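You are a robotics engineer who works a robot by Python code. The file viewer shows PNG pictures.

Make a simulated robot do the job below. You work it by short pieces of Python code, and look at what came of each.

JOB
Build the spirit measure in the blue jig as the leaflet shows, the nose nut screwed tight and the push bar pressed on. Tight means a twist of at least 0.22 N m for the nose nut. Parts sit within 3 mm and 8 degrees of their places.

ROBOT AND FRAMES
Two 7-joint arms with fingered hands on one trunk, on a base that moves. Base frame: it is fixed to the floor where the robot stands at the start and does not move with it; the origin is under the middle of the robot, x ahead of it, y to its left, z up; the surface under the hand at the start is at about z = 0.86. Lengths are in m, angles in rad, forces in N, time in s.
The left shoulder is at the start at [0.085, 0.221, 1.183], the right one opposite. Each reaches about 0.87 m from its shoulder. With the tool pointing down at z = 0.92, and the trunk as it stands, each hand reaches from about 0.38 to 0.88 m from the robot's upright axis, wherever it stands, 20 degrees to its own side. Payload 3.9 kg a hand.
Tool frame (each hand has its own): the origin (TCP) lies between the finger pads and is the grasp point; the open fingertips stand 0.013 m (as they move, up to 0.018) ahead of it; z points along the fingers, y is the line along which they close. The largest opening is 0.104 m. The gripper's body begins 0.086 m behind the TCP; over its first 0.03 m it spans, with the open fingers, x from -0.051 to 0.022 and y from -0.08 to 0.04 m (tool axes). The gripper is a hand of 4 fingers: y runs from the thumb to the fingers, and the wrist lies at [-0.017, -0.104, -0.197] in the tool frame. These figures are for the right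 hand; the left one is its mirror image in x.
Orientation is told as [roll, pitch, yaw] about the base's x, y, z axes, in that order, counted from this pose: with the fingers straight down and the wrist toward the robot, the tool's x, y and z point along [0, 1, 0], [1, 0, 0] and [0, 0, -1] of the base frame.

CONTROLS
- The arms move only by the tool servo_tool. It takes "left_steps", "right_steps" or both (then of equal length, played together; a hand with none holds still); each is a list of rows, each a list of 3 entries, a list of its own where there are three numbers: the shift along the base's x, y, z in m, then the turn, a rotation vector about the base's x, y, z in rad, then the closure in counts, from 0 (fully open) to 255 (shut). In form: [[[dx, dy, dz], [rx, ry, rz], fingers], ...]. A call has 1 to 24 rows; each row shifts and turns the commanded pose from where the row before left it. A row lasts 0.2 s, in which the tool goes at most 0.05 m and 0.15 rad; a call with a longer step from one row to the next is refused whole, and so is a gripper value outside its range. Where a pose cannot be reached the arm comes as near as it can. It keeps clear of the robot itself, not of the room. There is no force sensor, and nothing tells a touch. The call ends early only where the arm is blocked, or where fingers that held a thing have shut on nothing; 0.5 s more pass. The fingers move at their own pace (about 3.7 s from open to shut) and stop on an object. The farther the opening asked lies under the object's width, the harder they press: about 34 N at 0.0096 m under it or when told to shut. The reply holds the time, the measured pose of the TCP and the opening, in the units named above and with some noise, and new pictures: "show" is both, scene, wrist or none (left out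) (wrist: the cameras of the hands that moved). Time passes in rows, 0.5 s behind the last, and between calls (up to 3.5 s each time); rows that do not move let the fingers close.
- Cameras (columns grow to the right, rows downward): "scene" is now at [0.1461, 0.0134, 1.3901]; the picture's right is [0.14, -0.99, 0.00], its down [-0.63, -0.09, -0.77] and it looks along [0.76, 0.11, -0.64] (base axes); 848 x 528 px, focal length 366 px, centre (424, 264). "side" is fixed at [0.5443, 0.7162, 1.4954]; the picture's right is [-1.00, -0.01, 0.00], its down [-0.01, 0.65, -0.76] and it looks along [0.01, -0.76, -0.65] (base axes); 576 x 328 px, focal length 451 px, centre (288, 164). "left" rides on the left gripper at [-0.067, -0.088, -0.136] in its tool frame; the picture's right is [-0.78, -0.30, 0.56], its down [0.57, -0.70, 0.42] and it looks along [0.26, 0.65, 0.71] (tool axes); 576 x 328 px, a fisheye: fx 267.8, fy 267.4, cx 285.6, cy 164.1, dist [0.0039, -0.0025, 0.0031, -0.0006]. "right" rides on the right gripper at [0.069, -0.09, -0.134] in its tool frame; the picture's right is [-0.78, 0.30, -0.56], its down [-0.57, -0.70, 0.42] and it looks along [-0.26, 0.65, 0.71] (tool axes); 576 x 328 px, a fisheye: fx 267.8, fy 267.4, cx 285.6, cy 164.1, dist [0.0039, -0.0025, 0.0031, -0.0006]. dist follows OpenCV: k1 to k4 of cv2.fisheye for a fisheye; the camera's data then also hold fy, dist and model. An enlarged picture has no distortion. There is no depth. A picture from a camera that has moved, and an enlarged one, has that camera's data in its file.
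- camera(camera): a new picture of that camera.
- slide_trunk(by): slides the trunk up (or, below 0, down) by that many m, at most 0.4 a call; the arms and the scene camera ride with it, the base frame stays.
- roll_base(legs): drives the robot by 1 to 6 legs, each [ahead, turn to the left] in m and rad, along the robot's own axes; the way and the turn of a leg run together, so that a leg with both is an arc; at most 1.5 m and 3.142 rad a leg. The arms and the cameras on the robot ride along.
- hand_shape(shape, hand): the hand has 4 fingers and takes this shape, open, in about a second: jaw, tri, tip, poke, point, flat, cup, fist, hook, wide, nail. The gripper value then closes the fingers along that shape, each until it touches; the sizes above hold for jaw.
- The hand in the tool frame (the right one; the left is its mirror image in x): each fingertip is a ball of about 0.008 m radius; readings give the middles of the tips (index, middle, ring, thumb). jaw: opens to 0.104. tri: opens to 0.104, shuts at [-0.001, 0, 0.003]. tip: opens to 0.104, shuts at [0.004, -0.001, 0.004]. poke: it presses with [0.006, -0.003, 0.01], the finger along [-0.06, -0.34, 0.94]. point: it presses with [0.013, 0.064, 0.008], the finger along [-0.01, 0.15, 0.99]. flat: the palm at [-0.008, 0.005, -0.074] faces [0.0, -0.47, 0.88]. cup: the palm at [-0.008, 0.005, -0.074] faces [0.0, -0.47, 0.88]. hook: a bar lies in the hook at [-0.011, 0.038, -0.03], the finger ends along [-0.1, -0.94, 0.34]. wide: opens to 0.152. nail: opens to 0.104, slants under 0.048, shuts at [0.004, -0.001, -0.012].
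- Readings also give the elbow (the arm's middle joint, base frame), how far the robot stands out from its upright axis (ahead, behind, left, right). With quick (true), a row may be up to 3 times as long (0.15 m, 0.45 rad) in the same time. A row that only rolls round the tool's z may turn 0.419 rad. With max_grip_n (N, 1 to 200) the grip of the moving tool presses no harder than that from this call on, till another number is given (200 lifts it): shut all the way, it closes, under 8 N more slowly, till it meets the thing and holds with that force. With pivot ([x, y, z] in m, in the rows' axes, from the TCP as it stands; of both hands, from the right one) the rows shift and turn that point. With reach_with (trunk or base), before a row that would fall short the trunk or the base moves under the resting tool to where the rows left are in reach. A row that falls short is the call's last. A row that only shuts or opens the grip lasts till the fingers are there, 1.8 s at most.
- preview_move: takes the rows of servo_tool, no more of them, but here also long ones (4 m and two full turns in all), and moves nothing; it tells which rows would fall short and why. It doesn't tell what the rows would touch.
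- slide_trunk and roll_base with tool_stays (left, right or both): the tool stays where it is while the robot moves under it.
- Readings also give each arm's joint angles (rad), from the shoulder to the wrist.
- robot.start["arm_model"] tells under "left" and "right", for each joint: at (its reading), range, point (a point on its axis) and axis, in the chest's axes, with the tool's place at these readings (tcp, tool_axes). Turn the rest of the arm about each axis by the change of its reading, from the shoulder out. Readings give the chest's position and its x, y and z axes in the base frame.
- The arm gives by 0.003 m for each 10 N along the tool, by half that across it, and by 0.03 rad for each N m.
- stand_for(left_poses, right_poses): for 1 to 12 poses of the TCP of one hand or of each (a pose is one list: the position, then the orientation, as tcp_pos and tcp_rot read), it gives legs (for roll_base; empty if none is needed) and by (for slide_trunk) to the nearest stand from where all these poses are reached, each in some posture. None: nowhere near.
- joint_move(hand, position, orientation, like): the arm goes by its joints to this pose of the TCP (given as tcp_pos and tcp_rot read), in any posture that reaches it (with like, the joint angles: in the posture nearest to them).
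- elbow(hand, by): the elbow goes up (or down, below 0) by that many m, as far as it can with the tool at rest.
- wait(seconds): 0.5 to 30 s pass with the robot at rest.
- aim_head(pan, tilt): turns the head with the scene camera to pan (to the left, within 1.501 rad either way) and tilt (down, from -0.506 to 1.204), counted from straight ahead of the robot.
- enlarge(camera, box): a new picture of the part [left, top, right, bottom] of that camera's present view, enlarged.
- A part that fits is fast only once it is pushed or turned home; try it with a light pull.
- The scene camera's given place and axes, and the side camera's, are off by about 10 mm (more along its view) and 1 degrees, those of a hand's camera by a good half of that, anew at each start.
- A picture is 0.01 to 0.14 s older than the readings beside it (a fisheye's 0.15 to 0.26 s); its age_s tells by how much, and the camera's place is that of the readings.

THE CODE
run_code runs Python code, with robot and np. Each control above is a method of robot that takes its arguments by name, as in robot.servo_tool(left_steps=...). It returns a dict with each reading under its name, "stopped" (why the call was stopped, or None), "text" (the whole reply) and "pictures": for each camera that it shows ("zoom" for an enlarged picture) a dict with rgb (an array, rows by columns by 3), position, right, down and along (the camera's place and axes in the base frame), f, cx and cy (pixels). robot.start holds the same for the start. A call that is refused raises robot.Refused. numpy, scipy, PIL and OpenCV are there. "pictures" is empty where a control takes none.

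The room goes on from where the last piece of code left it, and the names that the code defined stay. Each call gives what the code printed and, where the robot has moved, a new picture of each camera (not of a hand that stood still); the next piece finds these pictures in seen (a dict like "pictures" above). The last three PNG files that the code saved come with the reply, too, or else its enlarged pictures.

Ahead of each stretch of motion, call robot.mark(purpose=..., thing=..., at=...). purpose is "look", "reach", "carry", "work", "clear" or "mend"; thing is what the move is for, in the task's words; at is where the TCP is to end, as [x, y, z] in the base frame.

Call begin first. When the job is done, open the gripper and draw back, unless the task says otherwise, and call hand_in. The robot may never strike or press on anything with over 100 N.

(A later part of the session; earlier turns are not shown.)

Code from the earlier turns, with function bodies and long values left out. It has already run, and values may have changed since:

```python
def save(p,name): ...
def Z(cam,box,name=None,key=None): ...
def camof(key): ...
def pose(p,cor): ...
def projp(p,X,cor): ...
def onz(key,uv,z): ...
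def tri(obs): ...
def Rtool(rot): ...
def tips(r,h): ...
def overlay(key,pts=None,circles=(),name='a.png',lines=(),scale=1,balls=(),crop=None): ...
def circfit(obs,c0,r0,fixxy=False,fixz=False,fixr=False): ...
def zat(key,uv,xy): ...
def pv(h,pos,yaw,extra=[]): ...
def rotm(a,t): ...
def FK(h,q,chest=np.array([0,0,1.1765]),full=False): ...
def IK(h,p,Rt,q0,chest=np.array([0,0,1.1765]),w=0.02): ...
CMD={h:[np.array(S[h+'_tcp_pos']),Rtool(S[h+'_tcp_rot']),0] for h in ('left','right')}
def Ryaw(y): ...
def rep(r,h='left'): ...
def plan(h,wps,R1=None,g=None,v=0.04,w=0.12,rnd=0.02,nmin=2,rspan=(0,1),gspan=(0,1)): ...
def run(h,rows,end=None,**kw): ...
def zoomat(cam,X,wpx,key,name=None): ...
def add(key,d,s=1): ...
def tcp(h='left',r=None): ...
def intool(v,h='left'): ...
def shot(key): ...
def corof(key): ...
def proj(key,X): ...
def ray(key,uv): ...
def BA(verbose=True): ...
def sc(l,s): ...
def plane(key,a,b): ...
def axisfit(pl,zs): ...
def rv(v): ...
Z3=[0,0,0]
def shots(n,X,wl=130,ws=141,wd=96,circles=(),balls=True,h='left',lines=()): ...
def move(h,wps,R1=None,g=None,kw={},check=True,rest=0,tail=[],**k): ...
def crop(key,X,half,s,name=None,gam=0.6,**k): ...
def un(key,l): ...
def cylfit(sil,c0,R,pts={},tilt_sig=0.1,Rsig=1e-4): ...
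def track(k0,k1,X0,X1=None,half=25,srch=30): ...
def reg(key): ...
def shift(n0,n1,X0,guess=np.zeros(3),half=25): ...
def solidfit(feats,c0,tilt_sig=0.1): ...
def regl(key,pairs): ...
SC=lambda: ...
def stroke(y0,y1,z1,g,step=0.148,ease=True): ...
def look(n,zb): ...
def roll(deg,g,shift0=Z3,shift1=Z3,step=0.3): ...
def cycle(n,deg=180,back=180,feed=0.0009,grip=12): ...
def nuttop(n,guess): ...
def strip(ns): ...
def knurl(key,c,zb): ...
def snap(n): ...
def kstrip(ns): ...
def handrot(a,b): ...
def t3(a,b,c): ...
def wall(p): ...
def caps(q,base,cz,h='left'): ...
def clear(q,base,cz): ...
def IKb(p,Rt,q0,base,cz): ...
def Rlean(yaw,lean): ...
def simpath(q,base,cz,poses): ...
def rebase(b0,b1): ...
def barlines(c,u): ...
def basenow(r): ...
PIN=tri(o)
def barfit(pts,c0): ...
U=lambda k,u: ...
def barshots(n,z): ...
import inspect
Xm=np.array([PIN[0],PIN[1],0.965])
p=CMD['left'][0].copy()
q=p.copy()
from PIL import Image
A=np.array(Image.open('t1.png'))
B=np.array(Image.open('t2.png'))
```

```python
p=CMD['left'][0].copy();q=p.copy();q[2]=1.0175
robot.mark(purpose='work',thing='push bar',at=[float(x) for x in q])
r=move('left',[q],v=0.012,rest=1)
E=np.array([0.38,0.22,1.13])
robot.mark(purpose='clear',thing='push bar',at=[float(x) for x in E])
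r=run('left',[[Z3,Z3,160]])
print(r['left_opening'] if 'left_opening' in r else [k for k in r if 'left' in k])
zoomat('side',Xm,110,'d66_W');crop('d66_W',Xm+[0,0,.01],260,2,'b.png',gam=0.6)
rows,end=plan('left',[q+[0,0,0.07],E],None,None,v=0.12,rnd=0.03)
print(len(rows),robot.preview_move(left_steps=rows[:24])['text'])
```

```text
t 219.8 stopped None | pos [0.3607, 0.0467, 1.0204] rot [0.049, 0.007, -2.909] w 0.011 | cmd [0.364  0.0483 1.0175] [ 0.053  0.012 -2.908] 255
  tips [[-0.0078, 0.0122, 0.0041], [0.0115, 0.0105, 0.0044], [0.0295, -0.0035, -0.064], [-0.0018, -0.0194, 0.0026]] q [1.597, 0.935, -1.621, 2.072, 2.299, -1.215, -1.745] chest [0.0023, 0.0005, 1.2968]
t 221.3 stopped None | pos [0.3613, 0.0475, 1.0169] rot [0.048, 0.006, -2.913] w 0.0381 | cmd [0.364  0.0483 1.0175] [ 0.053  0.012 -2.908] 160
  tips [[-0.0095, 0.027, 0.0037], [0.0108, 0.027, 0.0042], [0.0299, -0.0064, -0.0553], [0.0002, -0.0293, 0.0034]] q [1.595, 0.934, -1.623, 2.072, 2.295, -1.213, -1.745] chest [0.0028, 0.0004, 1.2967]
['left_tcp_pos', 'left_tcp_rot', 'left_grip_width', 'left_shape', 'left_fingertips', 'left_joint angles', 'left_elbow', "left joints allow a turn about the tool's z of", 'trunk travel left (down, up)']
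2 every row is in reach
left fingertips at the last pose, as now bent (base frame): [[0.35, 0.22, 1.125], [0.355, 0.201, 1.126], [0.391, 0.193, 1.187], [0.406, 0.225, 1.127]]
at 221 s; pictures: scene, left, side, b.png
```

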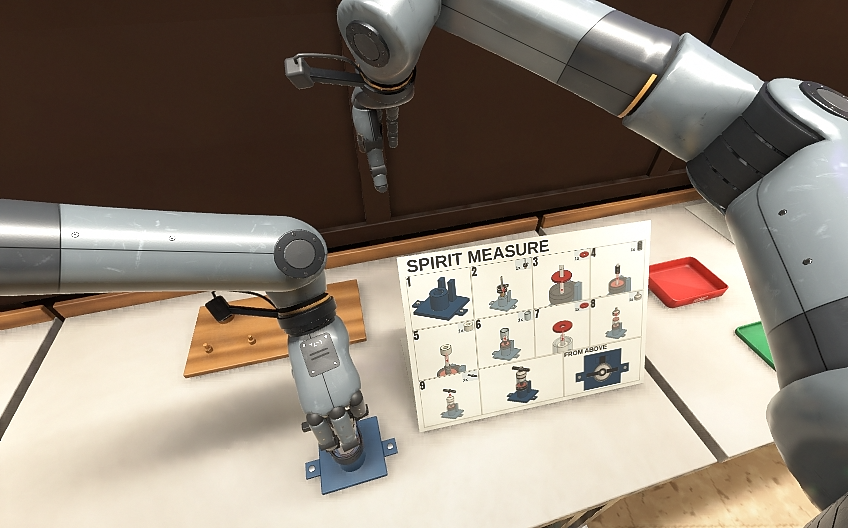

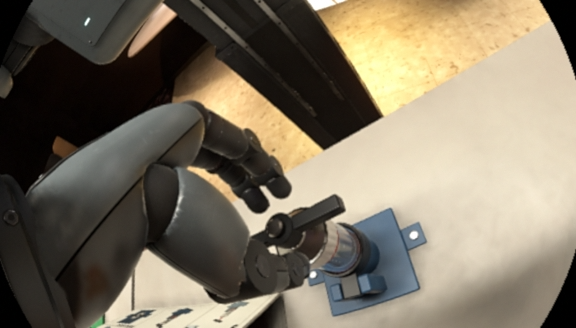

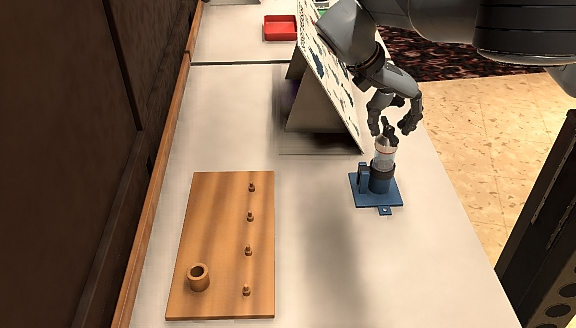

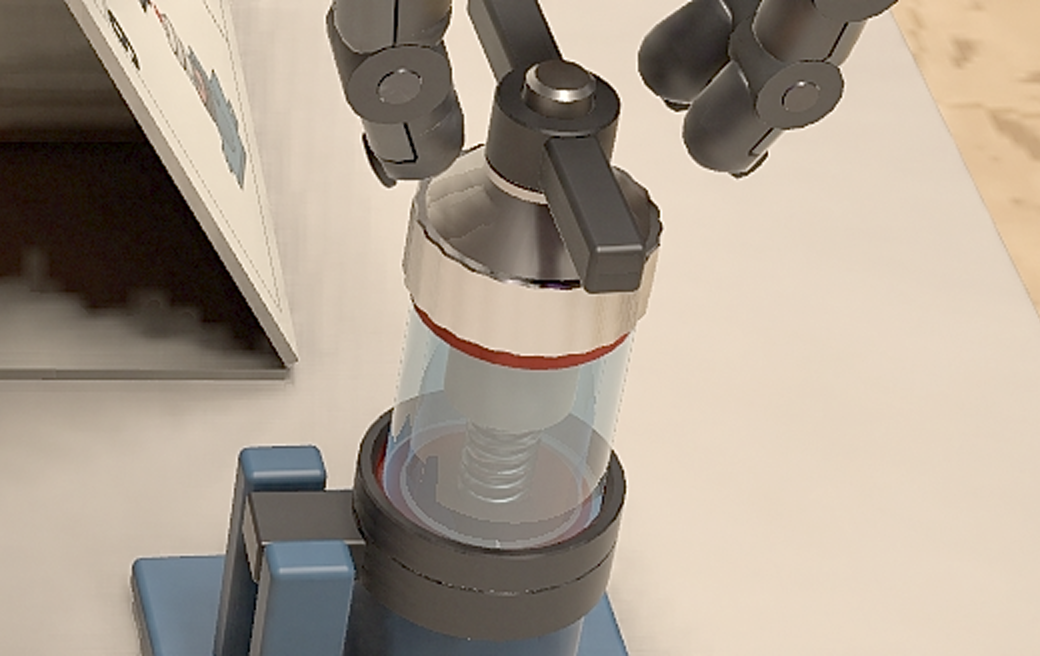

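```python
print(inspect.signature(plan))
q=CMD['left'][0].copy()
rows,end=plan('left',[q+[0,0,0.075],E],None,60,v=0.03,rnd=0.025,gspan=(0.2,1))
print(np.array([np.r_[a,b,c] for a,b,c in rows]).round(4))
P=q+np.cumsum([a for a,b,c in rows],0)
assert all(np.linalg.norm(a)<0.05 for a,b,c in rows)
assert all((pp[2]>1.055) or np.linalg.norm(pp[:2]-q[:2])<0.002 for pp in P)
robot.mark(purpose='clear',thing='push bar',at=[float(x) for x in E])
r=move('left',[q+[0,0,0.075],E],None,60,v=0.03,rnd=0.025,gspan=(0.2,1))
X=np.array([PIN[0],PIN[1],1.0175]);u=rv([0,0,0.058])@[0,1,0];L=barlines(X+[0,0,.0006],u)
zoomat('scene',PIN+[0,-0.002,-0.05],141,'s67_A');zoomat('side',Xm,150,'d67_W')
crop('s67_A',PIN-[0,0,.06],260,2,'a.png',gam=0.6,lines=L);crop('d67_W',Xm-[0,0,.005],170,3,'b.png',gam=0.6)
Z('scene',[470,335,650,425],'c.png','leaf67')
```

```text
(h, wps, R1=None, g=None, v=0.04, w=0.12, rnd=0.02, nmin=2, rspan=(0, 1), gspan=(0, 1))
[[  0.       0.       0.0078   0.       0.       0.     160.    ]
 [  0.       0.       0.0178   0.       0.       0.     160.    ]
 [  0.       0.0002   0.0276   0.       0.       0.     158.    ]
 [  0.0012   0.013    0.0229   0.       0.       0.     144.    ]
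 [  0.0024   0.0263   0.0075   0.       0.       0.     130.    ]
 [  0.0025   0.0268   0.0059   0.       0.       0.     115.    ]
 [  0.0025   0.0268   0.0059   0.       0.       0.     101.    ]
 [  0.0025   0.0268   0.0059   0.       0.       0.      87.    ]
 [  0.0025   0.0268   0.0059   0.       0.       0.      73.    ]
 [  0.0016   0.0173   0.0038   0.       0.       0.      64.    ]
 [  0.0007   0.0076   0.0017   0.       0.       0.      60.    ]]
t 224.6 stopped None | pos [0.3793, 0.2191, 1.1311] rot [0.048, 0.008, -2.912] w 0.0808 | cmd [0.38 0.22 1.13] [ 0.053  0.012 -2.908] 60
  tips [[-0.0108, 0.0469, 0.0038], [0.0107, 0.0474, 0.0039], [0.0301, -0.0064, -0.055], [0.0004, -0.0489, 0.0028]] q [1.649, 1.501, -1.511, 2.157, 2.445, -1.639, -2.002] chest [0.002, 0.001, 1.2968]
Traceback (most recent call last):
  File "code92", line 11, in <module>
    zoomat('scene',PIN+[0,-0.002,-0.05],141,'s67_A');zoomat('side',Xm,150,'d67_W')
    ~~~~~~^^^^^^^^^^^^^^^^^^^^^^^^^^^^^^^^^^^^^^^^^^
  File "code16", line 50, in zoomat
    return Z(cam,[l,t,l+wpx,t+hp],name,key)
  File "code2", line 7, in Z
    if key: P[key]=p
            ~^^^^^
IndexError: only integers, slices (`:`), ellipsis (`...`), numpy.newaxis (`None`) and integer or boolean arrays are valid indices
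at 225 s; pictures: scene, left, side, 710_zoom.png
```

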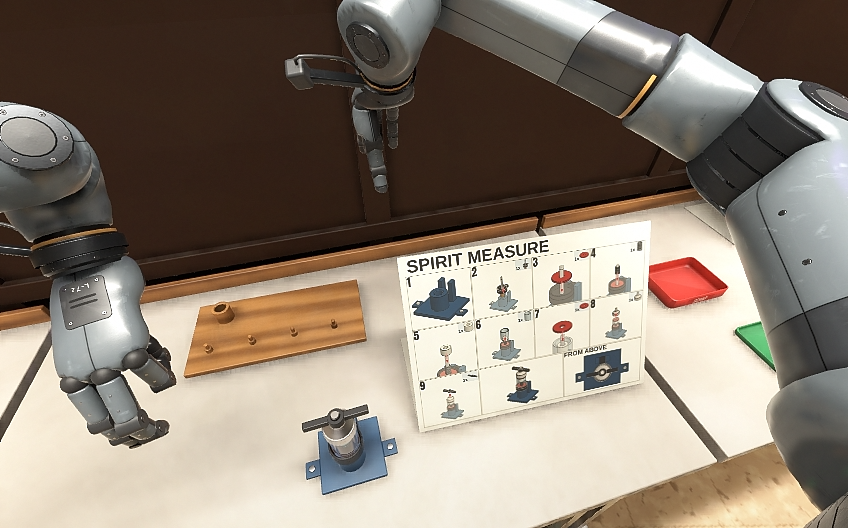

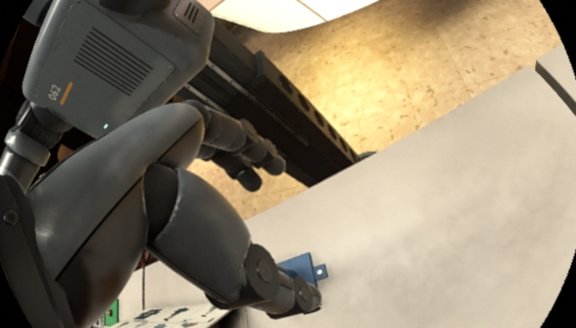

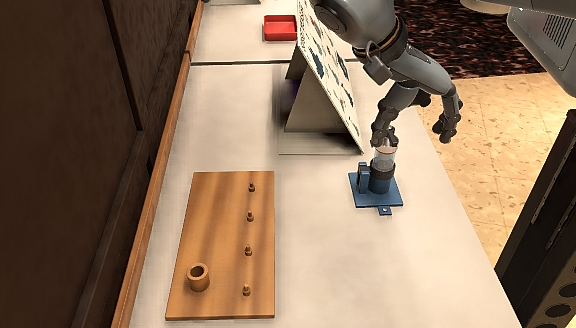

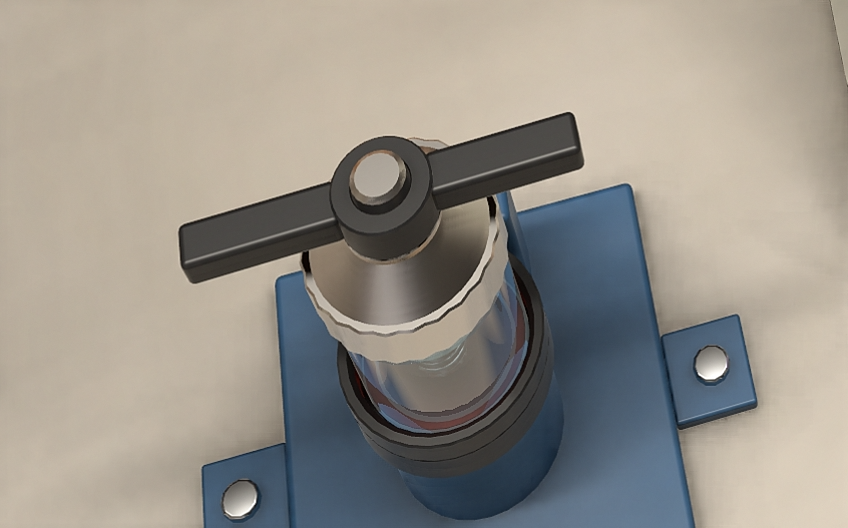

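```python
P={}
from PIL import Image
a=robot.enlarge(camera='scene',box=[425,325,645,440])['pictures']['zoom']['rgb'];Image.fromarray(a).resize((a.shape[1]*3//2,a.shape[0]*3//2),Image.LANCZOS).save('a.png')
pb=robot.enlarge(camera='scene',box=[265,395,435,500])['pictures']['zoom'];b=pb['rgb'];Image.fromarray(b).resize((b.shape[1]*3//2,b.shape[0]*3//2),Image.LANCZOS).save('b.png')
c=robot.enlarge(camera='side',box=[310,130,460,220])['pictures']['zoom']['rgb'];Image.fromarray(c).resize((c.shape[1]*2,c.shape[0]*2),Image.LANCZOS).save('c.png')
```

```text
at 225 s; pictures: a.png, b.png, c.png
```

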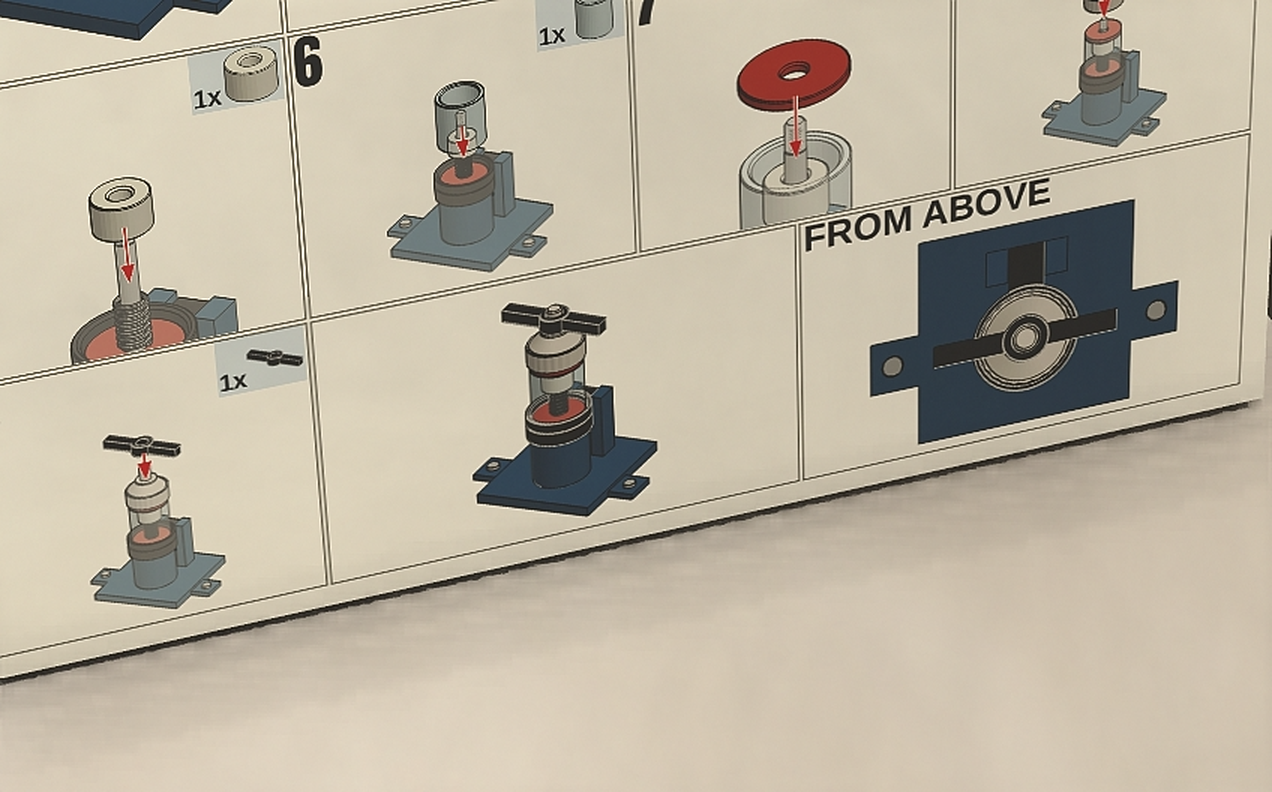

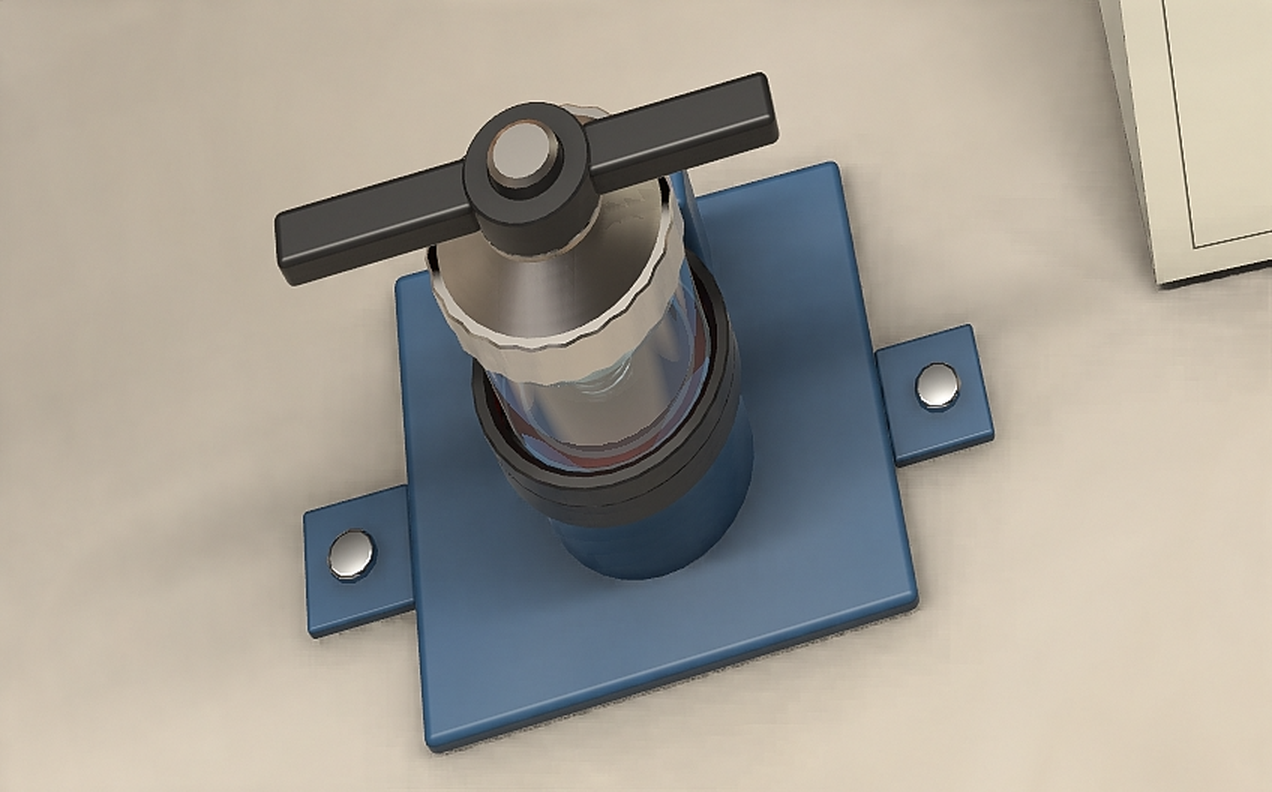

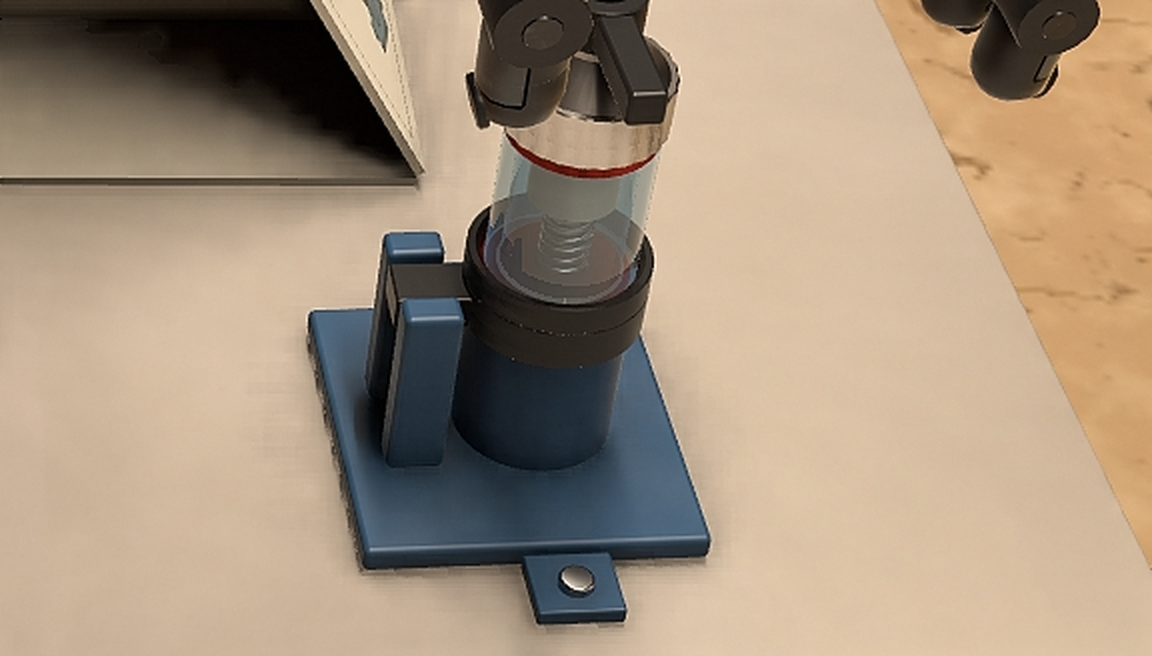

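Request:
hand_in()

```text
Handed in.
```

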